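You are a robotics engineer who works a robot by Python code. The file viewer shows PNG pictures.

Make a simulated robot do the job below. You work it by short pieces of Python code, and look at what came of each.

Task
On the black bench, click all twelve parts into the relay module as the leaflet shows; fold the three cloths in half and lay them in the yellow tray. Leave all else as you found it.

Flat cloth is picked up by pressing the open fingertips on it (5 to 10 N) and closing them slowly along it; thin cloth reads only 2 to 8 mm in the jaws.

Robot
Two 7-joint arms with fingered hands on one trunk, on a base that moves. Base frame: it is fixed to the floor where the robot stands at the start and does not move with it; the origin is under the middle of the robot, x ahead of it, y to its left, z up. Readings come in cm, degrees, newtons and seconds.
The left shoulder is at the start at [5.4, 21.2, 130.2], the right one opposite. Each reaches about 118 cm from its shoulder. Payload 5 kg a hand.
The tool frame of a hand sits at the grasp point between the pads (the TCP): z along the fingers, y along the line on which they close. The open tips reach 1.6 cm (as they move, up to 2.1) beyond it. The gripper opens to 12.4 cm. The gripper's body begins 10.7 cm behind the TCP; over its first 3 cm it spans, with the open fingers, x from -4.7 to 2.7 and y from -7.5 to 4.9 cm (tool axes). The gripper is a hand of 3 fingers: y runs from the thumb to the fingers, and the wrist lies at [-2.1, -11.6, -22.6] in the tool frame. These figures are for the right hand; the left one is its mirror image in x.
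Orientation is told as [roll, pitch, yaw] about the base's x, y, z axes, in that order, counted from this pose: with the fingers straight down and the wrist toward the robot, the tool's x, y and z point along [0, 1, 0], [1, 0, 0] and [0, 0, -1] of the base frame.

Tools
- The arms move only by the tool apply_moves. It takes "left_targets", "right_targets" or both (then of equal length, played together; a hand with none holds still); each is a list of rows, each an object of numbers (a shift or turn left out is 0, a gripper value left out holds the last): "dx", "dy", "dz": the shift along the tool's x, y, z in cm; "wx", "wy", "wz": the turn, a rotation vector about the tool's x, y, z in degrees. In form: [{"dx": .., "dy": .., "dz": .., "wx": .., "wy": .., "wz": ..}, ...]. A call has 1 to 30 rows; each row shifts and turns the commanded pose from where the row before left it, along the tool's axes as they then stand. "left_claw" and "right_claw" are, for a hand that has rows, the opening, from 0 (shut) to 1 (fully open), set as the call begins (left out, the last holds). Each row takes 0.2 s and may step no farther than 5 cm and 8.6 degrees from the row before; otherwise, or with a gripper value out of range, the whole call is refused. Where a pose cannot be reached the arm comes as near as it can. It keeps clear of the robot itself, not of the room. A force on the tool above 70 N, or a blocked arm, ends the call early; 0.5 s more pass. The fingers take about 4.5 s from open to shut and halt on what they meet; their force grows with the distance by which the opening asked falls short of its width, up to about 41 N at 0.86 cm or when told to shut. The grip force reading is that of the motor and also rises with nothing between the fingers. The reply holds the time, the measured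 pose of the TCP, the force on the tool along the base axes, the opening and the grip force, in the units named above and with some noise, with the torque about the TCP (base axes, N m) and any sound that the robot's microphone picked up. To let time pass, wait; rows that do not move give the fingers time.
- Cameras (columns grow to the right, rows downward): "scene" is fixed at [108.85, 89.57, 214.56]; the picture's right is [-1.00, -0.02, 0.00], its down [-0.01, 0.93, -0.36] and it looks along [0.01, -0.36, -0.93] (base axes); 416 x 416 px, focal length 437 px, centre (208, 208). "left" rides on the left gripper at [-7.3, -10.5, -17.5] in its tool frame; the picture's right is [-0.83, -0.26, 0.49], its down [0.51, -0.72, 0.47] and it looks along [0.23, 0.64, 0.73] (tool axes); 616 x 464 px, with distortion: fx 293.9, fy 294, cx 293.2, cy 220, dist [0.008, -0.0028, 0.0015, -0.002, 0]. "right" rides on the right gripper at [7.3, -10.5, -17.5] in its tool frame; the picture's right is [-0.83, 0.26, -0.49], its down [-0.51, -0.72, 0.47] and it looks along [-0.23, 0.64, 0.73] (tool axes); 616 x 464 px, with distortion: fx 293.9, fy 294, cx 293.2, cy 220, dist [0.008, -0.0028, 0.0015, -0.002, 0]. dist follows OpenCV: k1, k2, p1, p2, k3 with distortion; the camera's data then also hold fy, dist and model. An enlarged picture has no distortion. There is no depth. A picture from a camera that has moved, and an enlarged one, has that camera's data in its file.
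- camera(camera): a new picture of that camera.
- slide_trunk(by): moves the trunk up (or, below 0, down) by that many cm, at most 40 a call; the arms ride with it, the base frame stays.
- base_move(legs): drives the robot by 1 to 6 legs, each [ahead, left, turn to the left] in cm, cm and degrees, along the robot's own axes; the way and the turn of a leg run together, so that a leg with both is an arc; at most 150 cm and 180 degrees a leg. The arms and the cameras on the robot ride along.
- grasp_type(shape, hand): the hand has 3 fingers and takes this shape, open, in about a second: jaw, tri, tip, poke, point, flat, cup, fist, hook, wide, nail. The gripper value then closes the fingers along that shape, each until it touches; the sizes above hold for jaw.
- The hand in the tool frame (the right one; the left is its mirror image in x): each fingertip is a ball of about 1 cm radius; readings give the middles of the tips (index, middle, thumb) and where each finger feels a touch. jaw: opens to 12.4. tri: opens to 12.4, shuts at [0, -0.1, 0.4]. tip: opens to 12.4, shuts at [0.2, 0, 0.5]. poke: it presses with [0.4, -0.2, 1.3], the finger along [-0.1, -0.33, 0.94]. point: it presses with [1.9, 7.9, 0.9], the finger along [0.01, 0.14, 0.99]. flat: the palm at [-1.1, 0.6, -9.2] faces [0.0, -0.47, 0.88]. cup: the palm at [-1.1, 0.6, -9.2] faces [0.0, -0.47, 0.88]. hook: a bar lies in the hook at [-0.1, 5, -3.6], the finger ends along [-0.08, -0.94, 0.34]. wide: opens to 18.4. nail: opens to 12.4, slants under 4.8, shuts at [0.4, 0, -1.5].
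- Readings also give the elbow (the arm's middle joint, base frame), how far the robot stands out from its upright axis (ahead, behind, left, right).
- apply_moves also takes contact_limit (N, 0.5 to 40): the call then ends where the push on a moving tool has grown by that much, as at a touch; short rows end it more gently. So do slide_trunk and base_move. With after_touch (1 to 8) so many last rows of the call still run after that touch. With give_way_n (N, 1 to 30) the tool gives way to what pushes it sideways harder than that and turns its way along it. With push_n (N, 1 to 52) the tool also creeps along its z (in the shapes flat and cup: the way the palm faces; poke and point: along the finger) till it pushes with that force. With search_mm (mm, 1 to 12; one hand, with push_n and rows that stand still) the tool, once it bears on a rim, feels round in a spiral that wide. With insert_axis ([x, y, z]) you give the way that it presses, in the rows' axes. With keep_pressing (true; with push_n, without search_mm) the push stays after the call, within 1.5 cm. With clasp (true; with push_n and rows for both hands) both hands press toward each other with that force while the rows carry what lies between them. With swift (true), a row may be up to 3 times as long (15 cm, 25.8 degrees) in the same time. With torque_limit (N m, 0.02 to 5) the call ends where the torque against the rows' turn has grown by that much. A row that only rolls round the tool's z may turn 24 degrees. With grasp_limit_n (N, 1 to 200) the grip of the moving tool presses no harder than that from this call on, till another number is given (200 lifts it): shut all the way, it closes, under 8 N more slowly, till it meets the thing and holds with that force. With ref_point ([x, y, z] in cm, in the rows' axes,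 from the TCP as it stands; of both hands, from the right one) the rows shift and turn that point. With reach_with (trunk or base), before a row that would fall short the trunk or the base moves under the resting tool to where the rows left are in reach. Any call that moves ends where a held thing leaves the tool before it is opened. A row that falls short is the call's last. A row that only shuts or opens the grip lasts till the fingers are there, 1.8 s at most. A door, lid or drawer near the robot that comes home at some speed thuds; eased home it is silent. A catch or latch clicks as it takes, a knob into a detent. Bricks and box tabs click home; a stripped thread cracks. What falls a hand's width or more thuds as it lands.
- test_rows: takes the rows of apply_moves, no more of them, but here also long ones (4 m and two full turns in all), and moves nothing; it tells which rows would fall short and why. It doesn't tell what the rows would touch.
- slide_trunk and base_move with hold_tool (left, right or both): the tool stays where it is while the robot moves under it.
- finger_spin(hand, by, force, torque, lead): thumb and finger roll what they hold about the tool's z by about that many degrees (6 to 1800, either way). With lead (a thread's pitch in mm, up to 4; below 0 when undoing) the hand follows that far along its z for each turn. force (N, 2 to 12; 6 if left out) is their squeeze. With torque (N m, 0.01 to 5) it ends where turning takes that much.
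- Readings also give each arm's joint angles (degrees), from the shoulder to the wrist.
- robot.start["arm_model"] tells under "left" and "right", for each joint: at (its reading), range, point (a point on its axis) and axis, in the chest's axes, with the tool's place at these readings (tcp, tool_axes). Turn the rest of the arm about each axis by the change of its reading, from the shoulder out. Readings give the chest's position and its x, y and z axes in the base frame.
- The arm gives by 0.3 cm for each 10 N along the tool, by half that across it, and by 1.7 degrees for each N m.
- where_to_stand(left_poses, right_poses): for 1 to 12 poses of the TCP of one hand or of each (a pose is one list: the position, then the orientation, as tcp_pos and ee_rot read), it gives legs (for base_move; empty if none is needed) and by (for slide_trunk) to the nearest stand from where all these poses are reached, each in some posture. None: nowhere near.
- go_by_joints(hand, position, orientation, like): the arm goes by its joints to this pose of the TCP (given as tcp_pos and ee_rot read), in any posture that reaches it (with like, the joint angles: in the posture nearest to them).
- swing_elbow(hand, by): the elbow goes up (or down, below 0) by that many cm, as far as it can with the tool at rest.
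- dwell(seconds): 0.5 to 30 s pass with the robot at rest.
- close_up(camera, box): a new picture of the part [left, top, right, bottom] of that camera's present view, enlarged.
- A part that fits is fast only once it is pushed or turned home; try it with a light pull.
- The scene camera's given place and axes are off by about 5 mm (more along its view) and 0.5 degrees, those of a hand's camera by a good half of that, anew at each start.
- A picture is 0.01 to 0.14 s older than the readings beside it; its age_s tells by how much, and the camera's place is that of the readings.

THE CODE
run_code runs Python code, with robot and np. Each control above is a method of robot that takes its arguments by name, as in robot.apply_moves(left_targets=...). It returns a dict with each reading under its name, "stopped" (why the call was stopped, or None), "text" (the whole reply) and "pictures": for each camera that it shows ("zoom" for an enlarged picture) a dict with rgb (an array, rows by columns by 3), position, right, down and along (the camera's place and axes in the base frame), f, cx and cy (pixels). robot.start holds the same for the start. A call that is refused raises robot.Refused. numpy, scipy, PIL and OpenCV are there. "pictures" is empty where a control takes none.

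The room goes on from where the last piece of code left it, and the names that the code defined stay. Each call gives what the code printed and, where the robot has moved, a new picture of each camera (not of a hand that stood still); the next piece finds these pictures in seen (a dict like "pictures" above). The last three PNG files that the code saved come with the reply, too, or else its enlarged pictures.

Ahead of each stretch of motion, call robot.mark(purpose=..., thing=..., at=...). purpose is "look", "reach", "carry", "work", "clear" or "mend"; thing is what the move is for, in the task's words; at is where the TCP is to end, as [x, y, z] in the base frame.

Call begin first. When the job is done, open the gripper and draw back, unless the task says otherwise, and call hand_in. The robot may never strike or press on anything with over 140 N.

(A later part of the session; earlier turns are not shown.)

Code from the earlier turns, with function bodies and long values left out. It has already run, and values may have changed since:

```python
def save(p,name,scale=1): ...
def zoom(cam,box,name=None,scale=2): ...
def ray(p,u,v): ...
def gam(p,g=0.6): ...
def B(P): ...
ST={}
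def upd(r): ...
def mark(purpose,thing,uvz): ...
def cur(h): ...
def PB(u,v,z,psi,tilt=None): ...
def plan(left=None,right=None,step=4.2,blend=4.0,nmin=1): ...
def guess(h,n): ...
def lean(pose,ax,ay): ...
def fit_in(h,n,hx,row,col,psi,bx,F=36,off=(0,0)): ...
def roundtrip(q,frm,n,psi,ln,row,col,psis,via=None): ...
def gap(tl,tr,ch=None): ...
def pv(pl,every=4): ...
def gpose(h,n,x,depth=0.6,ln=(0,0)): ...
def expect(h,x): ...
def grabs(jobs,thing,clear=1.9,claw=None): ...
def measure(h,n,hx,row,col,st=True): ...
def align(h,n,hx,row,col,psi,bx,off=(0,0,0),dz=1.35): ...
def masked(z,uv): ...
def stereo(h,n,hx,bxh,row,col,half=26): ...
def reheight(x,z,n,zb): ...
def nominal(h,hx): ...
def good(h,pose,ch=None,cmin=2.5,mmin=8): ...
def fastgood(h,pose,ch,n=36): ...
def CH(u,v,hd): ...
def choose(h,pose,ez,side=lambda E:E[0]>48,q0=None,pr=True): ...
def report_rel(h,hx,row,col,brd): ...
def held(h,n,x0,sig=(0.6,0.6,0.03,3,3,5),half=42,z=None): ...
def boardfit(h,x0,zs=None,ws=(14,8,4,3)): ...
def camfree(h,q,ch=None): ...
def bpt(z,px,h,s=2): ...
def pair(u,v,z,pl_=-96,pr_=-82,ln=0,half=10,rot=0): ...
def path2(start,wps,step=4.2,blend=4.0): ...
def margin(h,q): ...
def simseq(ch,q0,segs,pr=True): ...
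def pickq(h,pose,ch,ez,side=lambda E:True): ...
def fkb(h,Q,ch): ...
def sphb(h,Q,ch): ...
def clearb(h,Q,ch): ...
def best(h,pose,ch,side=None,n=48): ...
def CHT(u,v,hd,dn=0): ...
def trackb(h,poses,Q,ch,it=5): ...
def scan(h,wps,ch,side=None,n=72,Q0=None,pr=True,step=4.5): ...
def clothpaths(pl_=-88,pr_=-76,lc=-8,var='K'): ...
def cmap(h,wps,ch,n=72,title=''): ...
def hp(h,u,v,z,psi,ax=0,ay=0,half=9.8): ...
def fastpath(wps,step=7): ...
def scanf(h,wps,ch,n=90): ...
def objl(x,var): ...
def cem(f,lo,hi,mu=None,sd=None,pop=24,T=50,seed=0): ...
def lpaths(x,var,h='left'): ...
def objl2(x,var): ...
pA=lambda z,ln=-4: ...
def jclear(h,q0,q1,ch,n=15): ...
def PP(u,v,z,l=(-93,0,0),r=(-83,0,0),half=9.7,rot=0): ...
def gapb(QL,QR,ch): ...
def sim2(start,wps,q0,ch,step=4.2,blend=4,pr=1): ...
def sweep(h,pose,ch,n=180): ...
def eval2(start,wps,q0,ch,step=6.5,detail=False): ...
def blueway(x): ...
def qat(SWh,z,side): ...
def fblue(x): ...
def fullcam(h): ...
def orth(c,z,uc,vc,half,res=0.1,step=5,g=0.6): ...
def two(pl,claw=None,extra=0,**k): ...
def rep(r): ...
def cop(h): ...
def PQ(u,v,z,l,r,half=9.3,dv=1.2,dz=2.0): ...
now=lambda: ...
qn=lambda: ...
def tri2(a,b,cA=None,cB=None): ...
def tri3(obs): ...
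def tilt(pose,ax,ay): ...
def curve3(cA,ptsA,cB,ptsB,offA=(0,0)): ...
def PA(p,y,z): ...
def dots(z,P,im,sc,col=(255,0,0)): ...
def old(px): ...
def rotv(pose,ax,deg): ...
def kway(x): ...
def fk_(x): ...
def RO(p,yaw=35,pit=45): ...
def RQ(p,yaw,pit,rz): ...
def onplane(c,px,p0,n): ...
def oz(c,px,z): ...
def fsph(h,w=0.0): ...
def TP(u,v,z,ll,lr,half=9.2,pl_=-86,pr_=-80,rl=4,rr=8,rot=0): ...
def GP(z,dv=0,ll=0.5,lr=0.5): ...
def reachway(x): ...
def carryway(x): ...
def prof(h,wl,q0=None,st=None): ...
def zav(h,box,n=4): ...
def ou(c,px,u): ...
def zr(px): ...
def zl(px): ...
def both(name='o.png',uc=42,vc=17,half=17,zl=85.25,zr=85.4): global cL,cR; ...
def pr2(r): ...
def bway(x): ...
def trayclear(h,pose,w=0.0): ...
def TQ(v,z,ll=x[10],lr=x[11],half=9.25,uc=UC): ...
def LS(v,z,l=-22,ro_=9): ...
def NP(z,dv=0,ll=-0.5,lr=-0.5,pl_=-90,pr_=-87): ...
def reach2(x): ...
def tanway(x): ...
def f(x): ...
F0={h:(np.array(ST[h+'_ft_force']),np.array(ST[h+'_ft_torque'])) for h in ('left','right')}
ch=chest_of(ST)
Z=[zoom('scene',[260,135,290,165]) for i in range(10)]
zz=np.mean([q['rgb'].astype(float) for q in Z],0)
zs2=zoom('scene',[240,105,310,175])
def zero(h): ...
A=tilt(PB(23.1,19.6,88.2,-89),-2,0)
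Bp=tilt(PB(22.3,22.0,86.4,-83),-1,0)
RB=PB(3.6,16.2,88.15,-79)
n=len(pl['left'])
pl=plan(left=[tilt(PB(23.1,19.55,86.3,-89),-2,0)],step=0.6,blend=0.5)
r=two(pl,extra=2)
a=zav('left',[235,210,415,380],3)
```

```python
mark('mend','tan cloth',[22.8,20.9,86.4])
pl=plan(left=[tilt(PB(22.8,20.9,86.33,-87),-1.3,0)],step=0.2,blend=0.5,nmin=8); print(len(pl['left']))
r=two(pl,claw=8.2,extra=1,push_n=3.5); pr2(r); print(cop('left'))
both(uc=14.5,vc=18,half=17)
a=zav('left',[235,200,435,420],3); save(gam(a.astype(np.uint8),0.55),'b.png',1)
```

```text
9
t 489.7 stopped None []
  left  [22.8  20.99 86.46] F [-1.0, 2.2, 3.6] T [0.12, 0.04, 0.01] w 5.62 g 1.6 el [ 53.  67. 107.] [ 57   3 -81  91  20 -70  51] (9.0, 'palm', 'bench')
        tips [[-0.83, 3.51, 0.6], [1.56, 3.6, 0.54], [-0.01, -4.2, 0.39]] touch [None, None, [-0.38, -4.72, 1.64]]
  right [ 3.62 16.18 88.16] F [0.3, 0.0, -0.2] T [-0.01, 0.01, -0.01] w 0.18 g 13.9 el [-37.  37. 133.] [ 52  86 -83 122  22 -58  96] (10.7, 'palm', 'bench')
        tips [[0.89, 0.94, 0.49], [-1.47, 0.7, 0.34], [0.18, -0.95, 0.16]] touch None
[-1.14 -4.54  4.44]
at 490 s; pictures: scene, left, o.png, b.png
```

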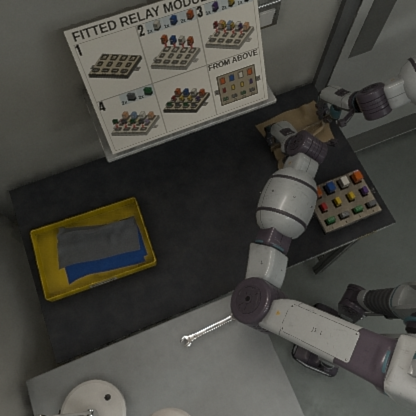

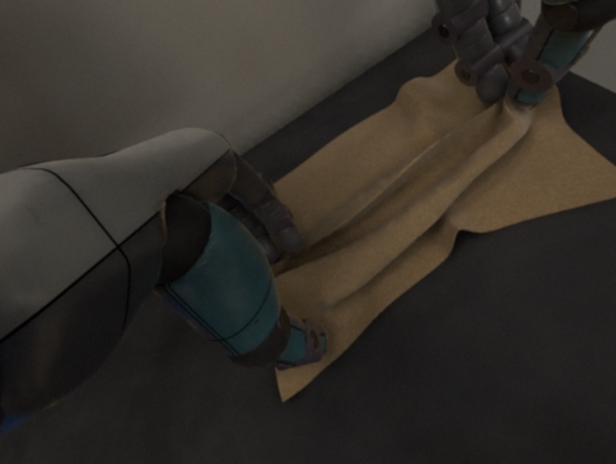

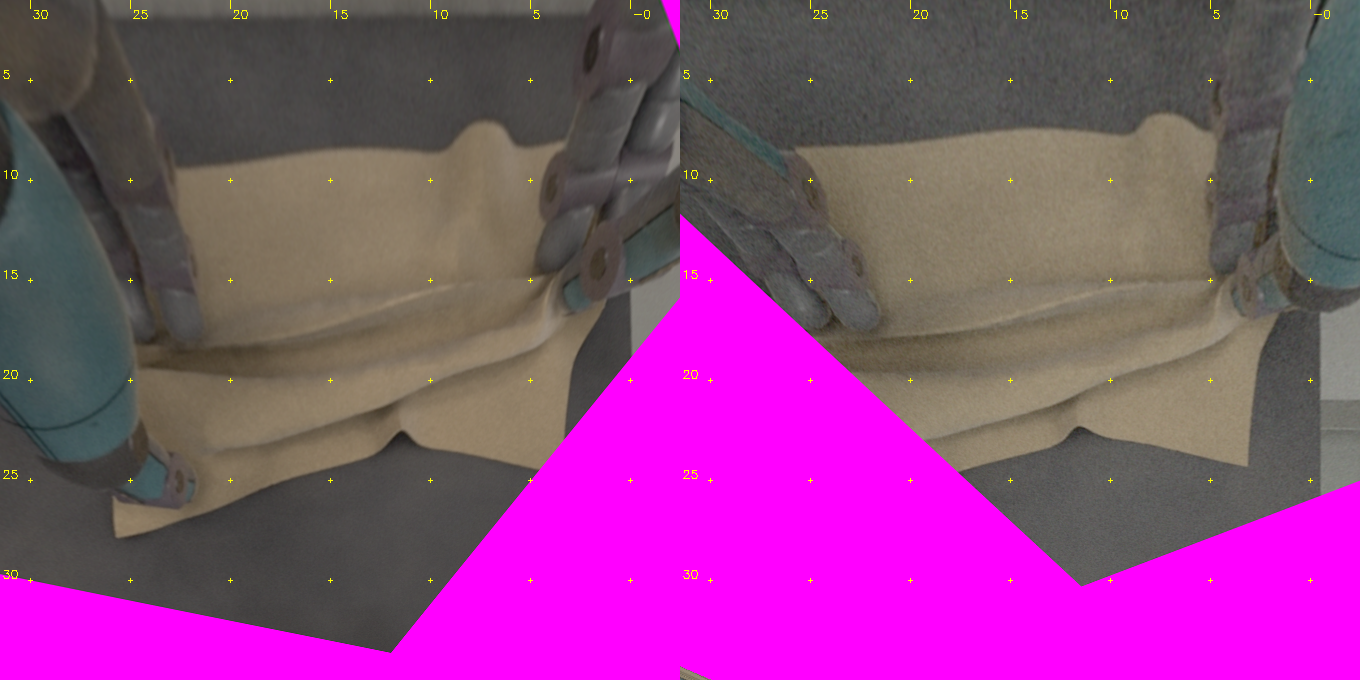

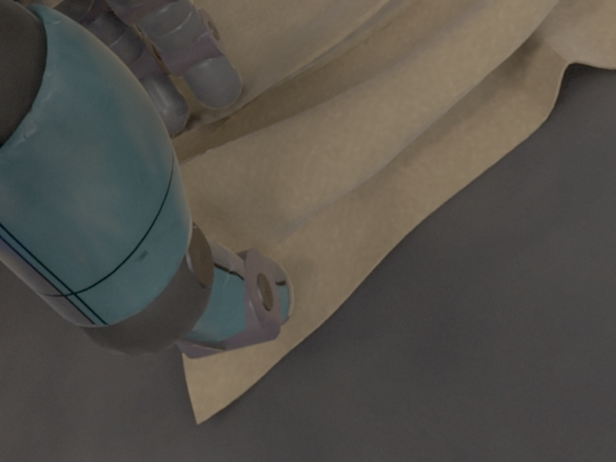

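```python
mark('mend','tan cloth',[22.3,22.8,86.45])
tg=tilt(PB(22.3,22.8,86.5,-84),-0.6,0)
pl=plan(left=[tg],step=0.2,blend=0.5,nmin=11); print(len(pl['left']))
sim2(now(),[{'left':tg,'right':cur('right')}],qn(),ch,step=1.0,blend=1)
r=two(pl,claw=11.0,extra=1,push_n=1.8); pr2(r); print(cop('left'))
both(uc=14.5,vc=19,half=17)
a=zav('left',[235,180,475,460],3); save(gam(a.astype(np.uint8),0.55),'b.png',1)
```

```text
12
  left  clear 9.0 ('palm', 'bench') @0/2 marg 27 j2 @0 q4 92..93 end [ 55   4 -81  93  19 -73  55] [ 53  67 106]
  right clear 10.7 ('palm', 'bench') @0/2 marg 22 j4 @1 q4 122..122 end [ 52  86 -83 122  22 -57  97] [-37  37 133]
  gap (np.float64(2.5), 'cam', 'cam', 0)
t 492.8 stopped None []
  left  [22.36 22.64 86.16] F [0.6, -1.1, 1.5] T [-0.03, -0.08, 0.04] w 11.01 g 0.0 el [ 53.  68. 106.] [ 55   4 -81  93  18 -73  54] (8.6, 'elbow', 'counter')
        tips [[-0.79, 6.43, 0.45], [1.59, 6.46, 0.57], [-0.12, -6.58, 0.37]] touch [None, None, [-0.12, -6.58, 1.34]]
  right [ 3.63 16.14 88.14] F [0.1, 0.3, -0.1] T [-0.05, 0.0, -0.02] w 0.18 g 14.3 el [-37.  37. 133.] [ 52  86 -83 122  22 -58  96] (10.7, 'palm', 'bench')
        tips [[0.89, 0.94, 0.49], [-1.47, 0.7, 0.34], [0.18, -0.95, 0.16]] touch None
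[-0.16 -3.02  2.28]
at 493 s; pictures: scene, left, o.png, b.png
```

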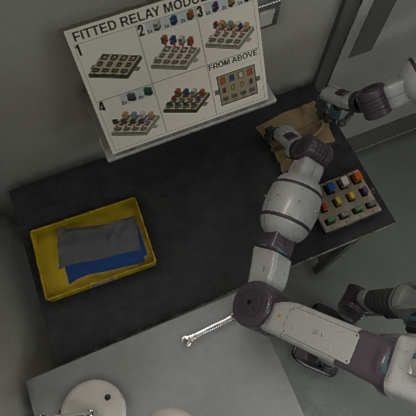

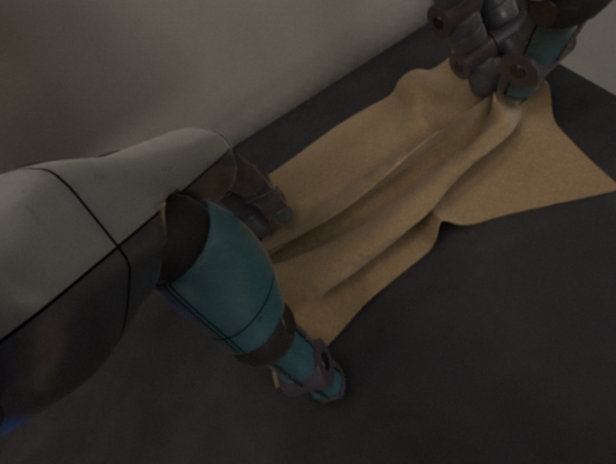

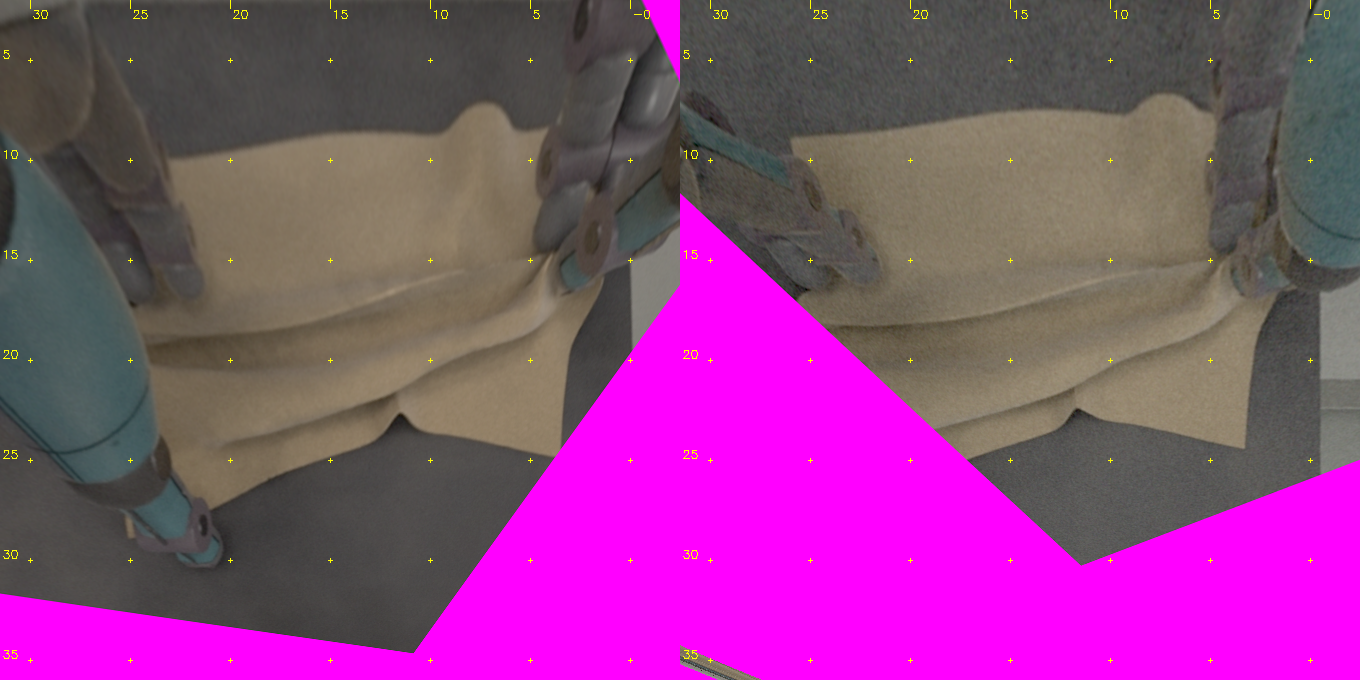

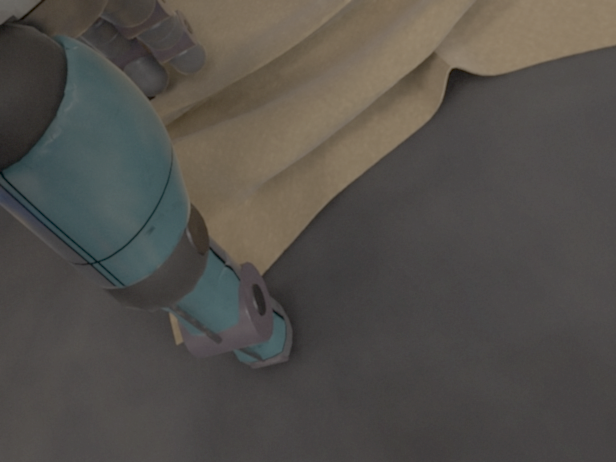

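```python
Z=[zoom('scene',[252,118,302,168]) for i in range(8)]; zz=np.mean([q['rgb'].astype(float) for q in Z],0); save(gam(zz.astype(np.uint8),0.5),'s.png',2); zs=Z[0]
a=zav('right',[0,60,200,240],6); save(gam(a.astype(np.uint8),0.6),'a.png',2)
a=zav('left',[245,200,405,360],5); save(gam(a.astype(np.uint8),0.55),'b.png',2)
```

```text
at 493 s; pictures: s.png, a.png, b.png
```

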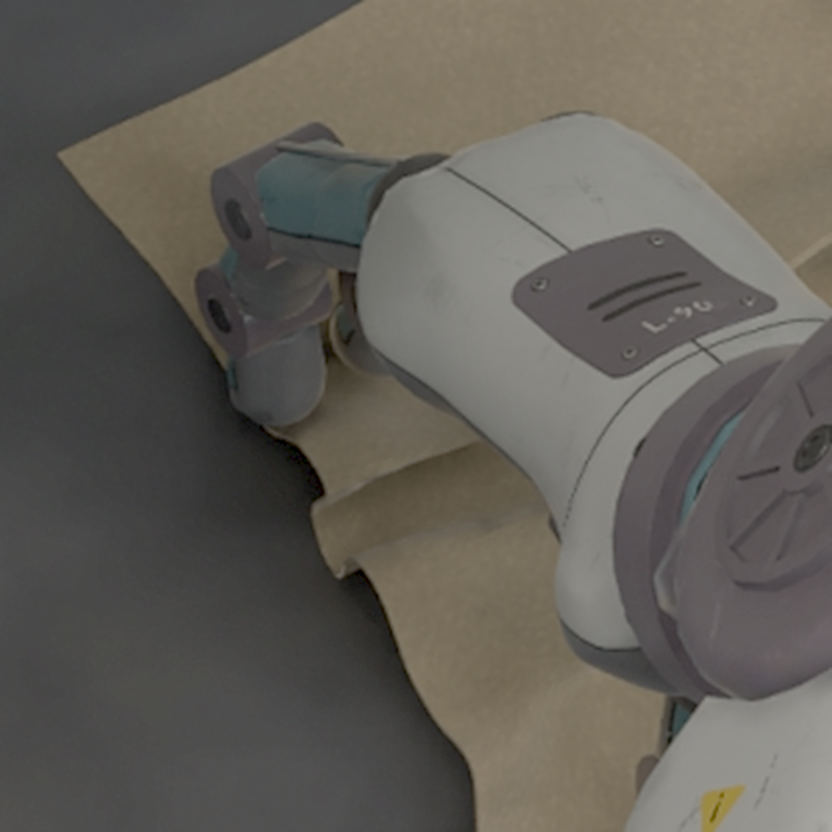

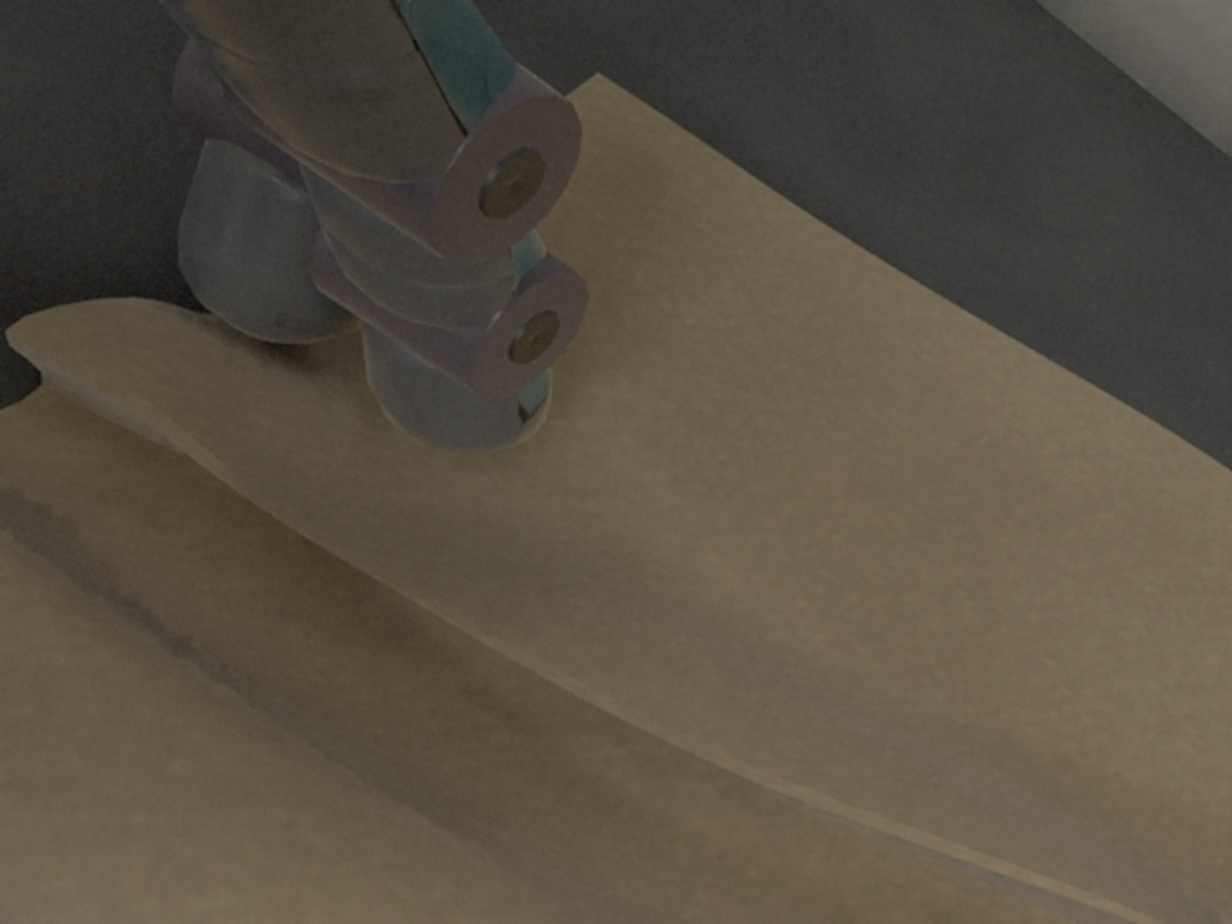

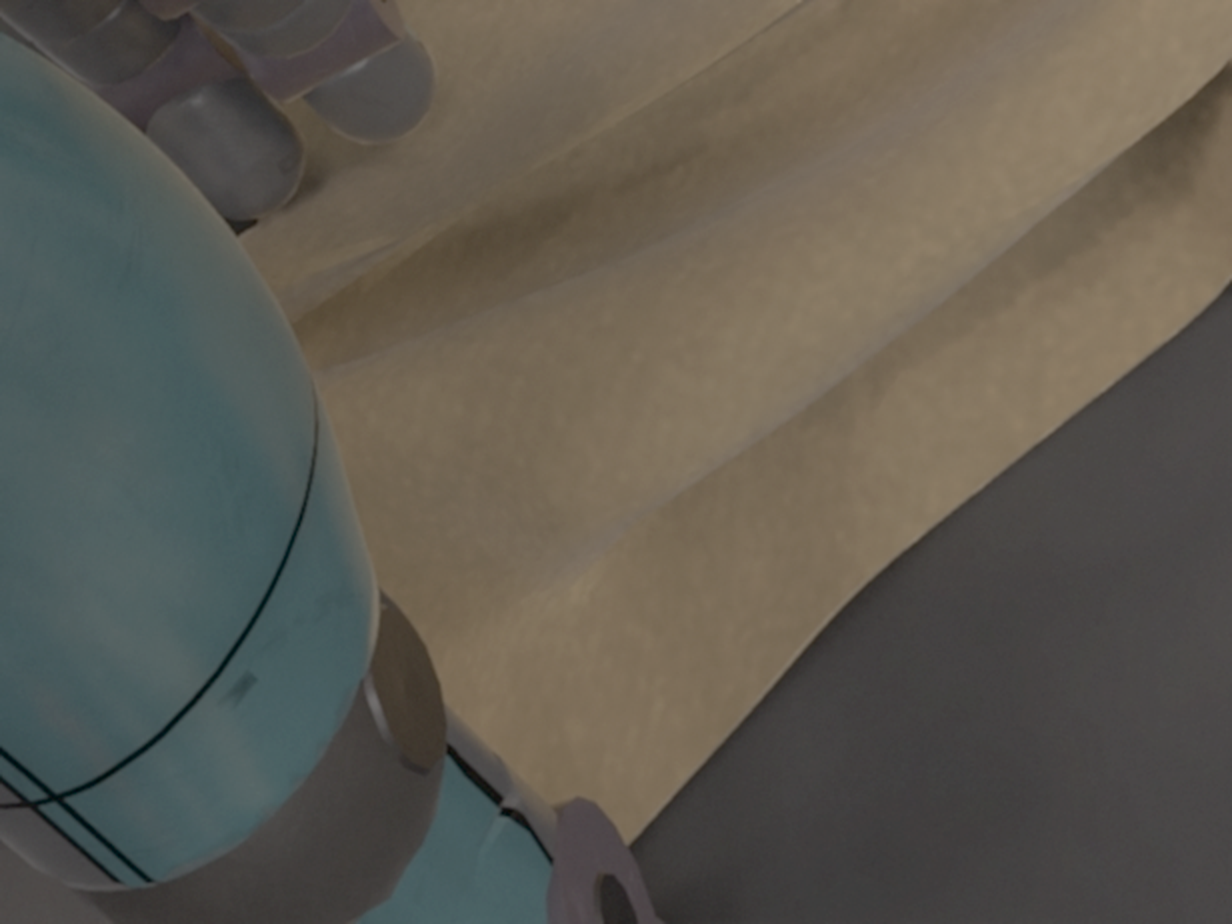

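```python
zr_=zoom('right',[0,60,200,240]); zl_=zoom('left',[245,200,405,360])
print(B(zs['position']))
def sray(px):
    o,d=ray(zs,px[0]/2,px[1]/2); return B(o)+np.array([-0.4,1.2,0]),B(o+d)-B(o)
def hray(c,px,off=(0,0,0)):
    o,d=ray(c,px[0]/2,px[1]/2); return B(o)+np.array(off),B(o+d)-B(o)
def cross(a,b):
    t=np.linalg.lstsq(np.c_[a[1],-b[1]],b[0]-a[0],rcond=None)[0]; P=a[0]+t[0]*a[1]; Q=b[0]+t[1]*b[1]; return np.round((P+Q)/2,2),round(np.linalg.norm(P-Q),2)
ro=(0,0.75,-0.2)
print('corner',cross(sray((57,154)),hray(zr_,(599,73),ro)))
print('crest',cross(sray((313,512)),hray(zr_,(8,335),ro)))
print('crest back',cross(sray((322,480)),hray(zr_,(110,297),ro)))
for px in [(57,154),(275,432),(305,455),(313,512),(338,577),(360,570),(385,615),(410,675),(462,755),(477,830)]:
    o,d=sray(px); print(px,[np.round(o+d*(z-o[2])/d[2],1)[:2].tolist() for z in (85.3,86.3,87.3)])
```

```text
[ 71.44  75.34 214.56]
corner (array([26.09,  9.64, 85.03]), np.float64(0.24))
crest (array([25.12, 19.46, 85.92]), np.float64(0.35))
crest back (array([24.71, 18.78, 86.28]), np.float64(0.82))
(57, 154) [[26.2, 9.9], [26.6, 10.4], [26.9, 10.9]]
(275, 432) [[24.9, 17.4], [25.2, 17.9], [25.6, 18.4]]
(305, 455) [[24.5, 18.1], [24.9, 18.6], [25.2, 19.0]]
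(313, 512) [[24.9, 19.4], [25.3, 19.8], [25.6, 20.3]]
(338, 577) [[25.1, 20.9], [25.4, 21.3], [25.8, 21.8]]
(360, 570) [[24.6, 20.9], [25.0, 21.3], [25.3, 21.8]]
(385, 615) [[24.6, 22.0], [24.9, 22.4], [25.3, 22.9]]
(410, 675) [[24.7, 23.4], [25.1, 23.8], [25.4, 24.2]]
(462, 755) [[24.5, 25.4], [24.9, 25.8], [25.2, 26.2]]
(477, 830) [[25.0, 27.0], [25.3, 27.4], [25.7, 27.8]]
at 493 s; pictures: 1435_zoom.png, 1436_zoom.png
```

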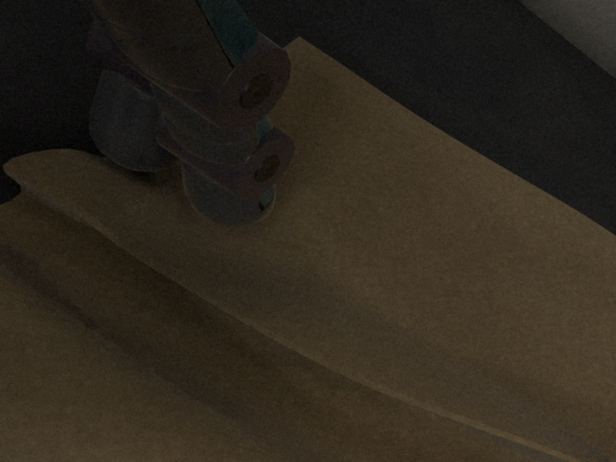

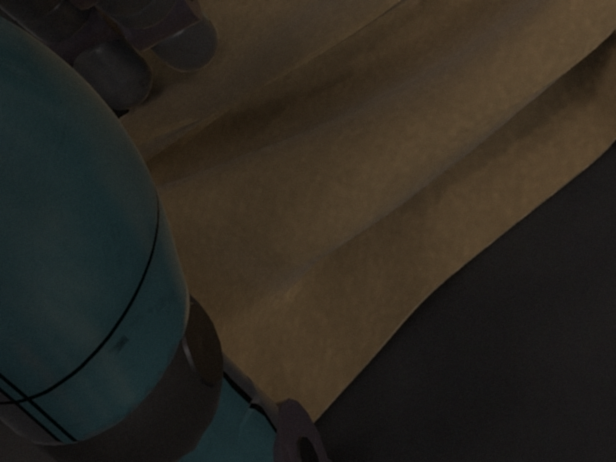

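```python
mark('reach','tan cloth',[22.9,20.65,86.35])
A=tilt(PB(22.9,20.65,88.4,-85),-2,0)
sim2(now(),[{'left':A,'right':cur('right')}],qn(),ch,step=1.0,blend=1)
pl=plan(left=[tilt(PB(22.45,22.4,88.1,-84),-0.8,0),A],step=0.8,blend=1)
n=len(pl['left']); r=two(pl,claw=2.9,extra=max(0,14-n))
F0['left']=(np.array(ST['left_ft_force']),np.array(ST['left_ft_torque']))
both(uc=14.5,vc=19,half=17)
a=zav('left',[235,200,415,400],3); save(gam(a.astype(np.uint8),0.55),'b.png',1)
a=zav('right',[0,40,200,220],4); save(gam(a.astype(np.uint8),0.6),'a.png',1)
```

```text
left  clear 8.8 ('palm', 'bench') @0/6 marg 26 j2 @5 q4 92..93 end [ 57   3 -80  92  20 -72  53] [ 53  66 107]
  right clear 10.6 ('palm', 'bench') @0/6 marg 22 j4 @0 q4 122..122 end [ 52  86 -83 122  22 -57  97] [-37  37 133]
  gap (np.float64(1.8), 'cam', 'cam', 5)
t 495.7 stopped None []
  left  [22.9  20.67 88.27] F [-0.5, 0.2, -0.9] T [-0.11, -0.09, 0.05] w 2.96 g 0.0 el [ 53.  66. 107.] [ 56   3 -80  92  19 -72  52] (9.0, 'wrist', 'shelf')
        tips [[-0.77, 2.4, 0.5], [1.65, 2.41, 0.51], [0.03, -2.5, 0.33]] touch None
  right [ 3.62 16.15 88.13] F [0.3, 0.1, 0.0] T [-0.02, 0.02, -0.02] w 0.18 g 13.9 el [-37.  37. 133.] [ 52  86 -83 122  22 -58  96] (10.7, 'palm', 'bench')
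        tips [[0.89, 0.94, 0.49], [-1.47, 0.7, 0.34], [0.18, -0.95, 0.16]] touch None
at 496 s; pictures: scene, left, o.png, b.png, a.png
```

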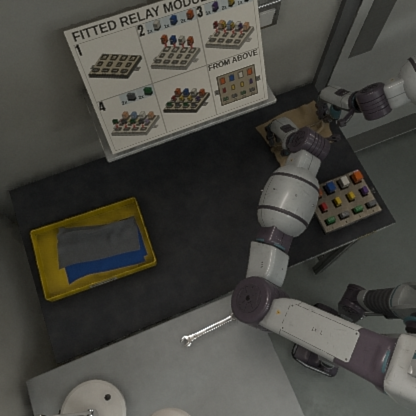

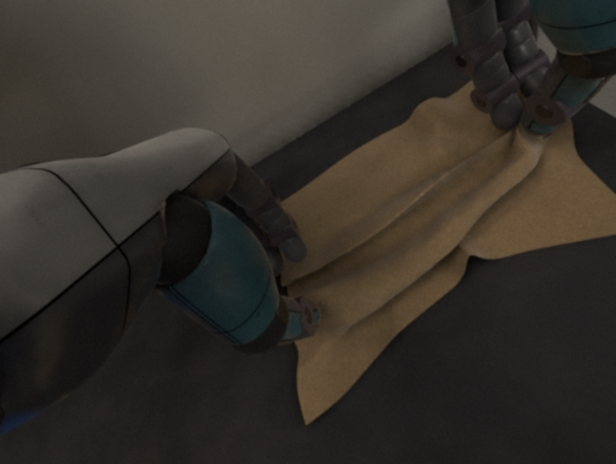

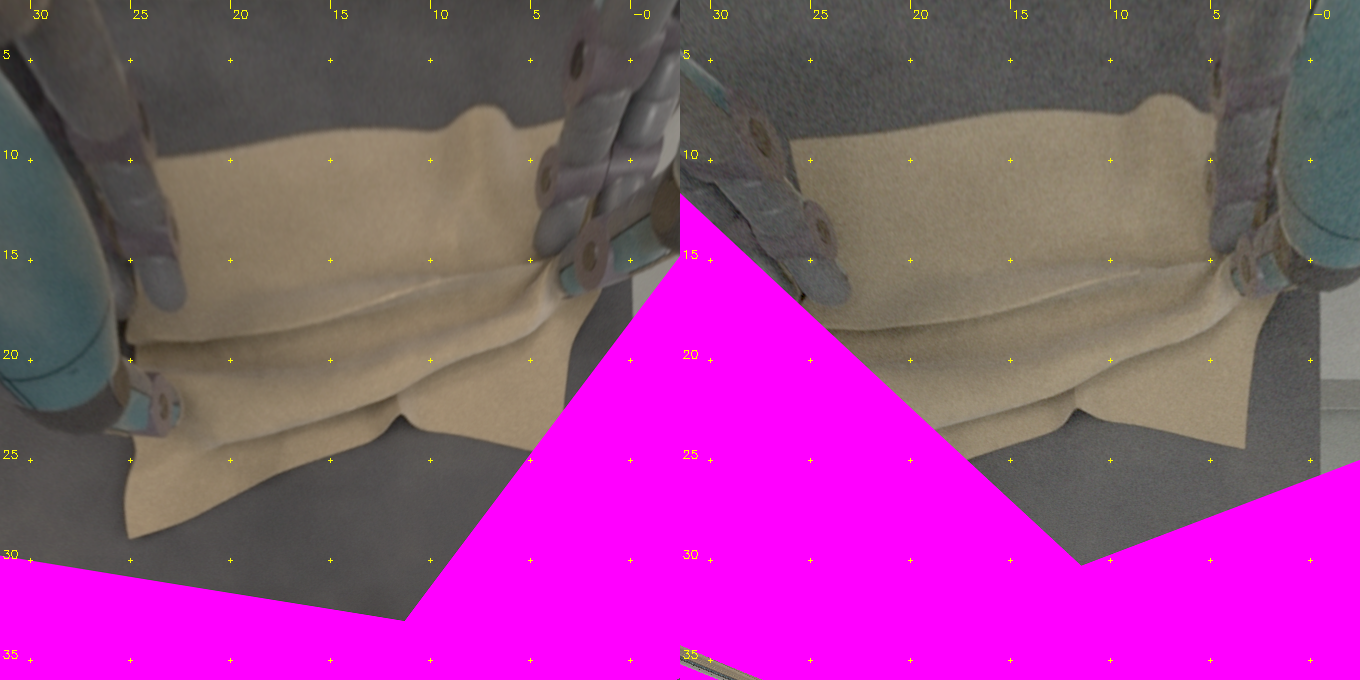

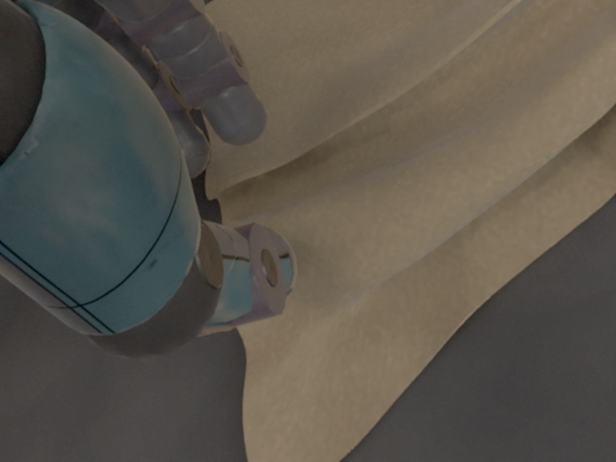

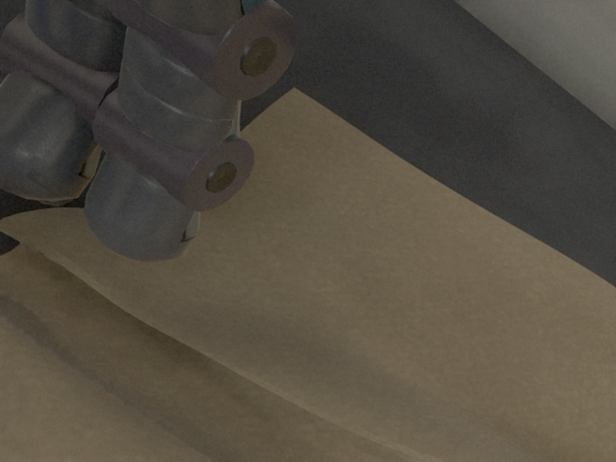

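```python
pl=plan(left=[tilt(PB(22.55,20.6,87.6,-85),-2,0),tilt(PB(22.5,20.6,86.3,-85),-2,0)],step=0.6,blend=0.5)
r=two(pl,extra=2); pr2(r); print(cop('left'))
both(uc=14.5,vc=19,half=17)
a=zav('left',[235,200,415,400],3); save(gam(a.astype(np.uint8),0.55),'b.png',1)
Z=[zoom('scene',[252,118,302,168]) for i in range(5)]; zz=np.mean([q['rgb'].astype(float) for q in Z],0); save(gam(zz.astype(np.uint8),0.5),'s.png',2); zs=Z[0]
```

```text
t 497.8 stopped None []
  left  [22.46 20.64 86.51] F [-0.3, 0.3, 3.6] T [0.05, -0.01, 0.04] w 2.74 g 0.1 el [ 52.  67. 106.] [ 55   3 -80  90  18 -70  53] (8.8, 'elbow', 'counter')
        tips [[-0.77, 2.4, 0.5], [1.65, 2.41, 0.51], [-0.04, -2.46, 0.35]] touch [None, None, [-0.51, -2.87, 1.68]]
  right [ 3.61 16.19 88.13] F [0.3, 0.0, 0.0] T [0.0, 0.03, -0.01] w 0.18 g 14.2 el [-37.  37. 133.] [ 52  86 -83 122  22 -58  96] (10.7, 'palm', 'bench')
        tips [[0.89, 0.94, 0.49], [-1.47, 0.7, 0.34], [0.18, -0.95, 0.16]] touch None
    left_mean force: [-0.34, 0.15, 2.33]
    right_mean force: [0.21, 0.1, -0.05]
[ 0.05 -4.04  4.5 ]
at 498 s; pictures: scene, left, o.png, b.png, s.png
```

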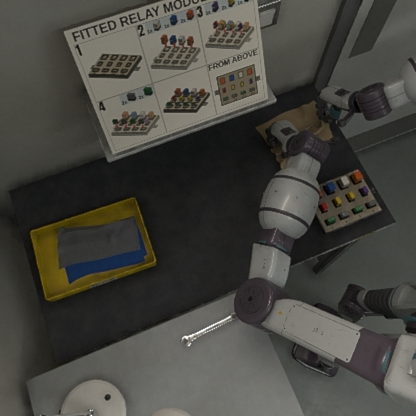

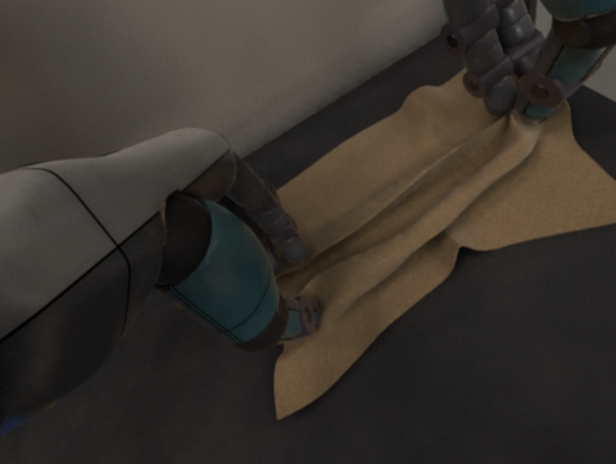

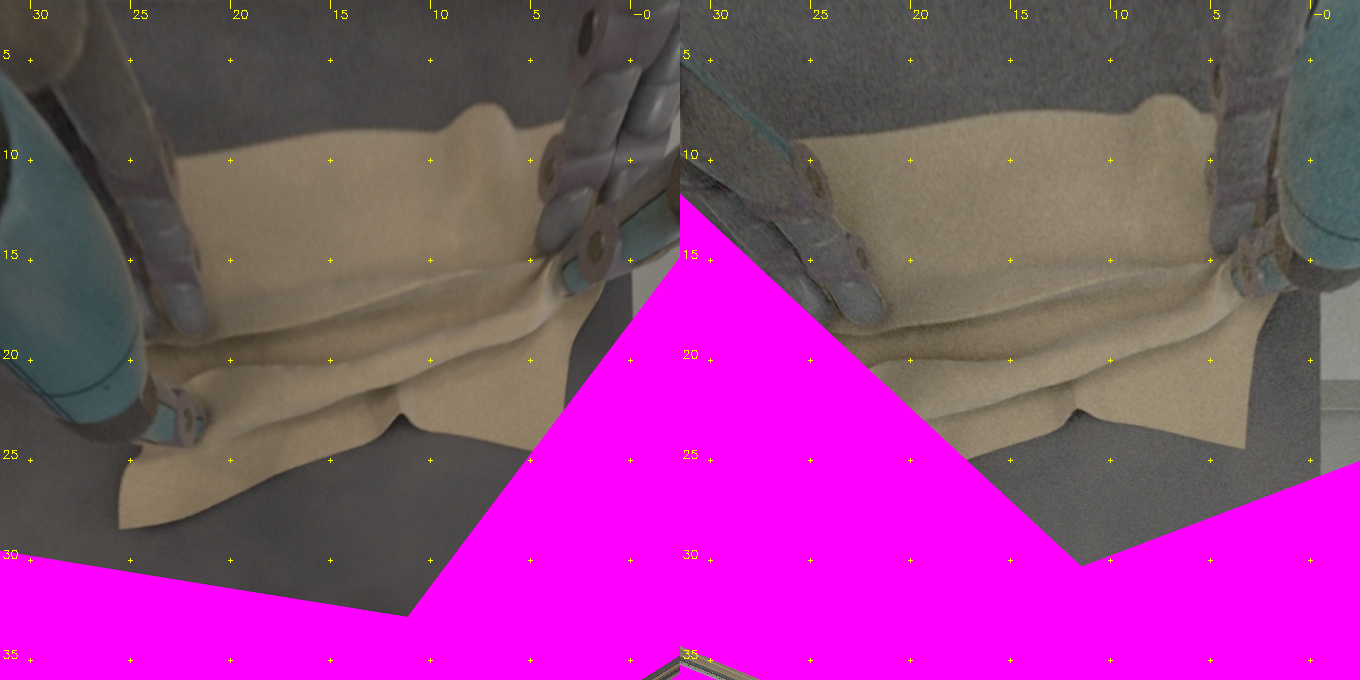

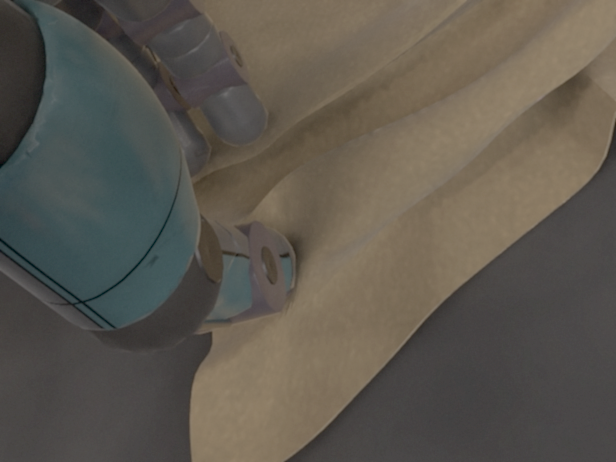

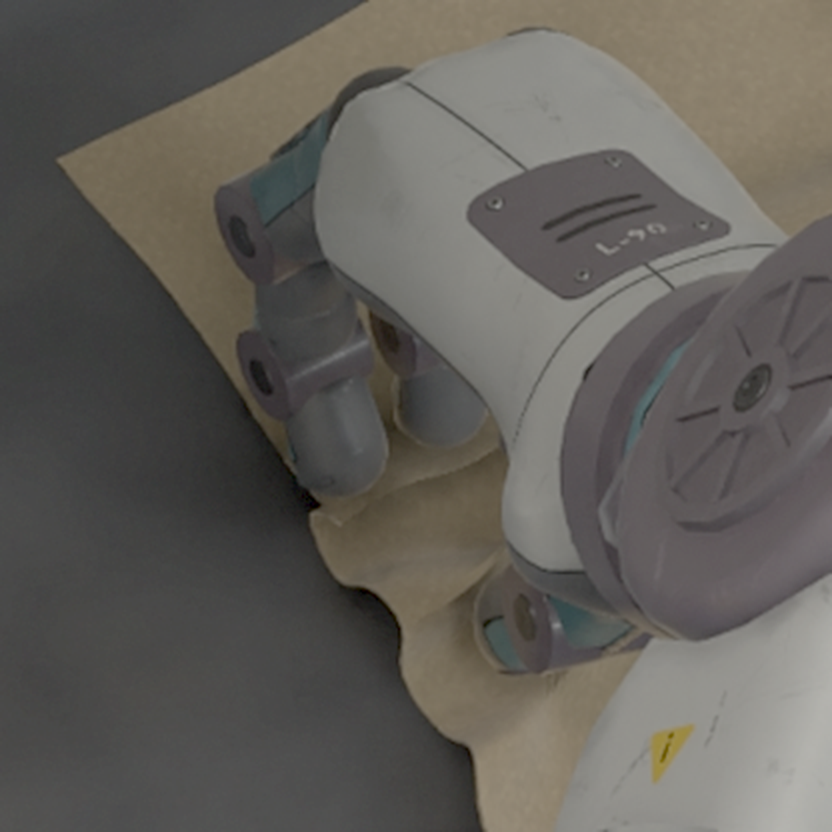

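```python
mark('work','tan cloth',[22.5,20.6,86.35])
pl=plan(left=[tilt(PB(22.48,20.62,86.2,-85),0.3,0)],step=0.6,blend=0.5)
r=two(pl,extra=2); print(cop('left'))
r=robot.apply_moves(left_targets=[{}]*6,left_claw=5.1/12.4); rep(r); print(cop('left'))
both(uc=14.5,vc=19,half=17)
a=zav('left',[235,200,415,400],3); save(gam(a.astype(np.uint8),0.55),'b.png',1)
Z=[zoom('scene',[252,118,302,168]) for i in range(5)]; zz=np.mean([q['rgb'].astype(float) for q in Z],0); save(gam(zz.astype(np.uint8),0.5),'s.png',2); zs=Z[0]
```

```text
t 499.3 stopped None []
  left  [22.49 20.55 86.33] F [-0.4, 0.0, 4.9] T [-0.04, -0.05, 0.05] w 3.01 g 0.0 el [ 52.  66. 107.] [ 56   2 -80  89  21 -71  52] (8.8, 'palm', 'bench')
        tips [[-0.77, 2.4, 0.5], [1.65, 2.41, 0.51], [0.04, -2.49, 0.25]] touch [None, None, [-0.57, -3.0, 1.57]]
  right [ 3.61 16.2  88.14] F [0.2, 0.1, -0.1] T [-0.02, 0.0, -0.01] w 0.18 g 13.7 el [-37.  37. 133.] [ 52  86 -83 122  22 -58  96] (10.7, 'palm', 'bench')
        tips [[0.89, 0.94, 0.49], [-1.47, 0.7, 0.34], [0.18, -0.95, 0.16]] touch None
[-0.05 -1.44  5.8 ]
t 501.6 stopped None []
  left  [22.5  20.54 86.35] F [-0.5, 0.2, -0.7] T [-0.09, -0.09, 0.05] w 5.14 g 0.0 el [ 52.  66. 107.] [ 56   2 -80  89  21 -71  52] (8.9, 'palm', 'bench')
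        tips [[-0.72, 3.53, 0.47], [1.63, 3.5, 0.51], [-0.03, -3.56, 0.29]] touch None
  right [ 3.62 16.15 88.13] F [0.0, 0.1, -0.1] T [-0.03, -0.02, 0.01] w 0.18 g 14.3 el [-37.  37. 133.] [ 52  86 -83 122  22 -58  96] (10.7, 'palm', 'bench')
        tips [[0.89, 0.94, 0.49], [-1.47, 0.7, 0.34], [0.18, -0.95, 0.16]] touch None
[ 4.69 -8.82  0.2 ]
at 502 s; pictures: scene, left, o.png, b.png, s.png
```

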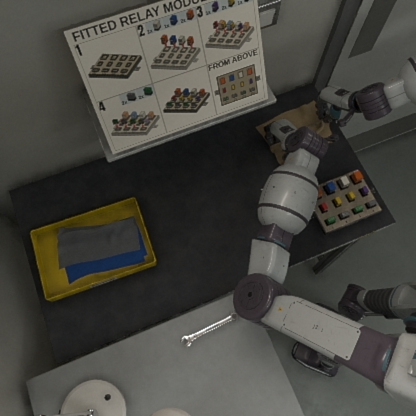

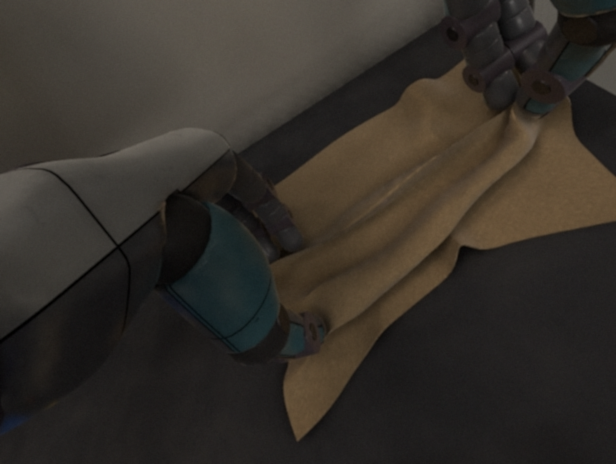

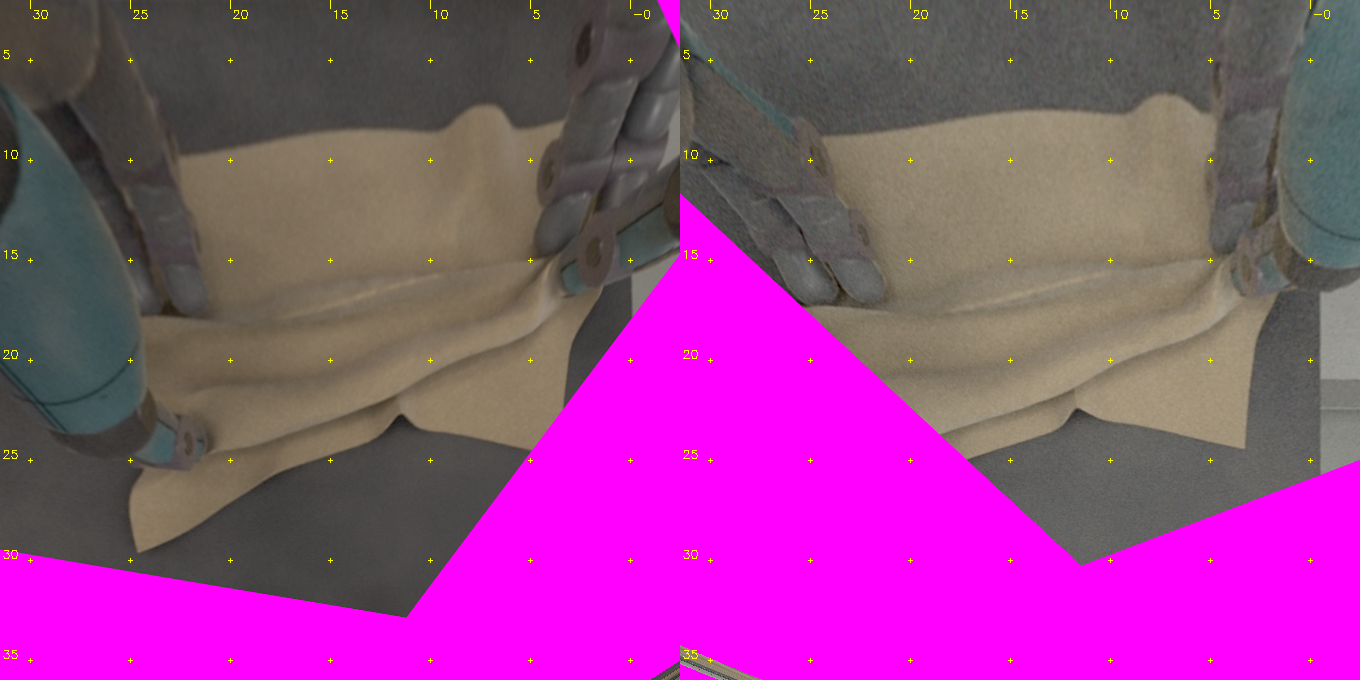

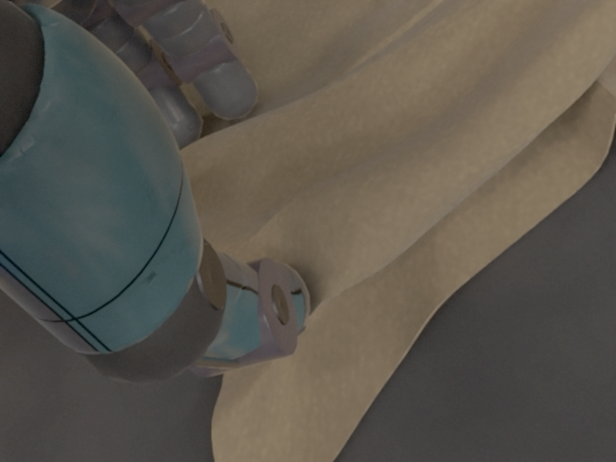

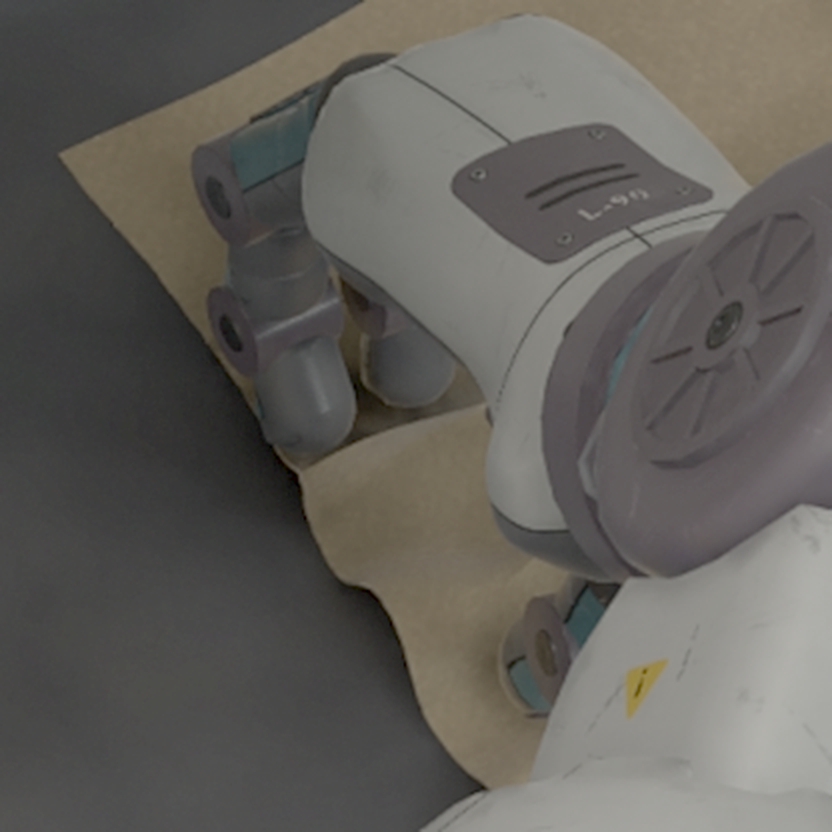

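```python
Z=[zoom('scene',[262,135,292,165]) for i in range(10)]; zz=np.mean([q['rgb'].astype(float) for q in Z],0); save(gam(zz.astype(np.uint8),0.5),'s.png',2); zs=Z[0]
a=zav('right',[0,70,133,170],8); save(gam(a.astype(np.uint8),0.6),'a.png',2); zr_=zoom('right',[0,70,133,170])
a=zav('left',[250,215,383,315],6); save(gam(a.astype(np.uint8),0.55),'b.png',2); zl_=zoom('left',[250,215,383,315])
```

```text
at 502 s; pictures: s.png, a.png, b.png
```

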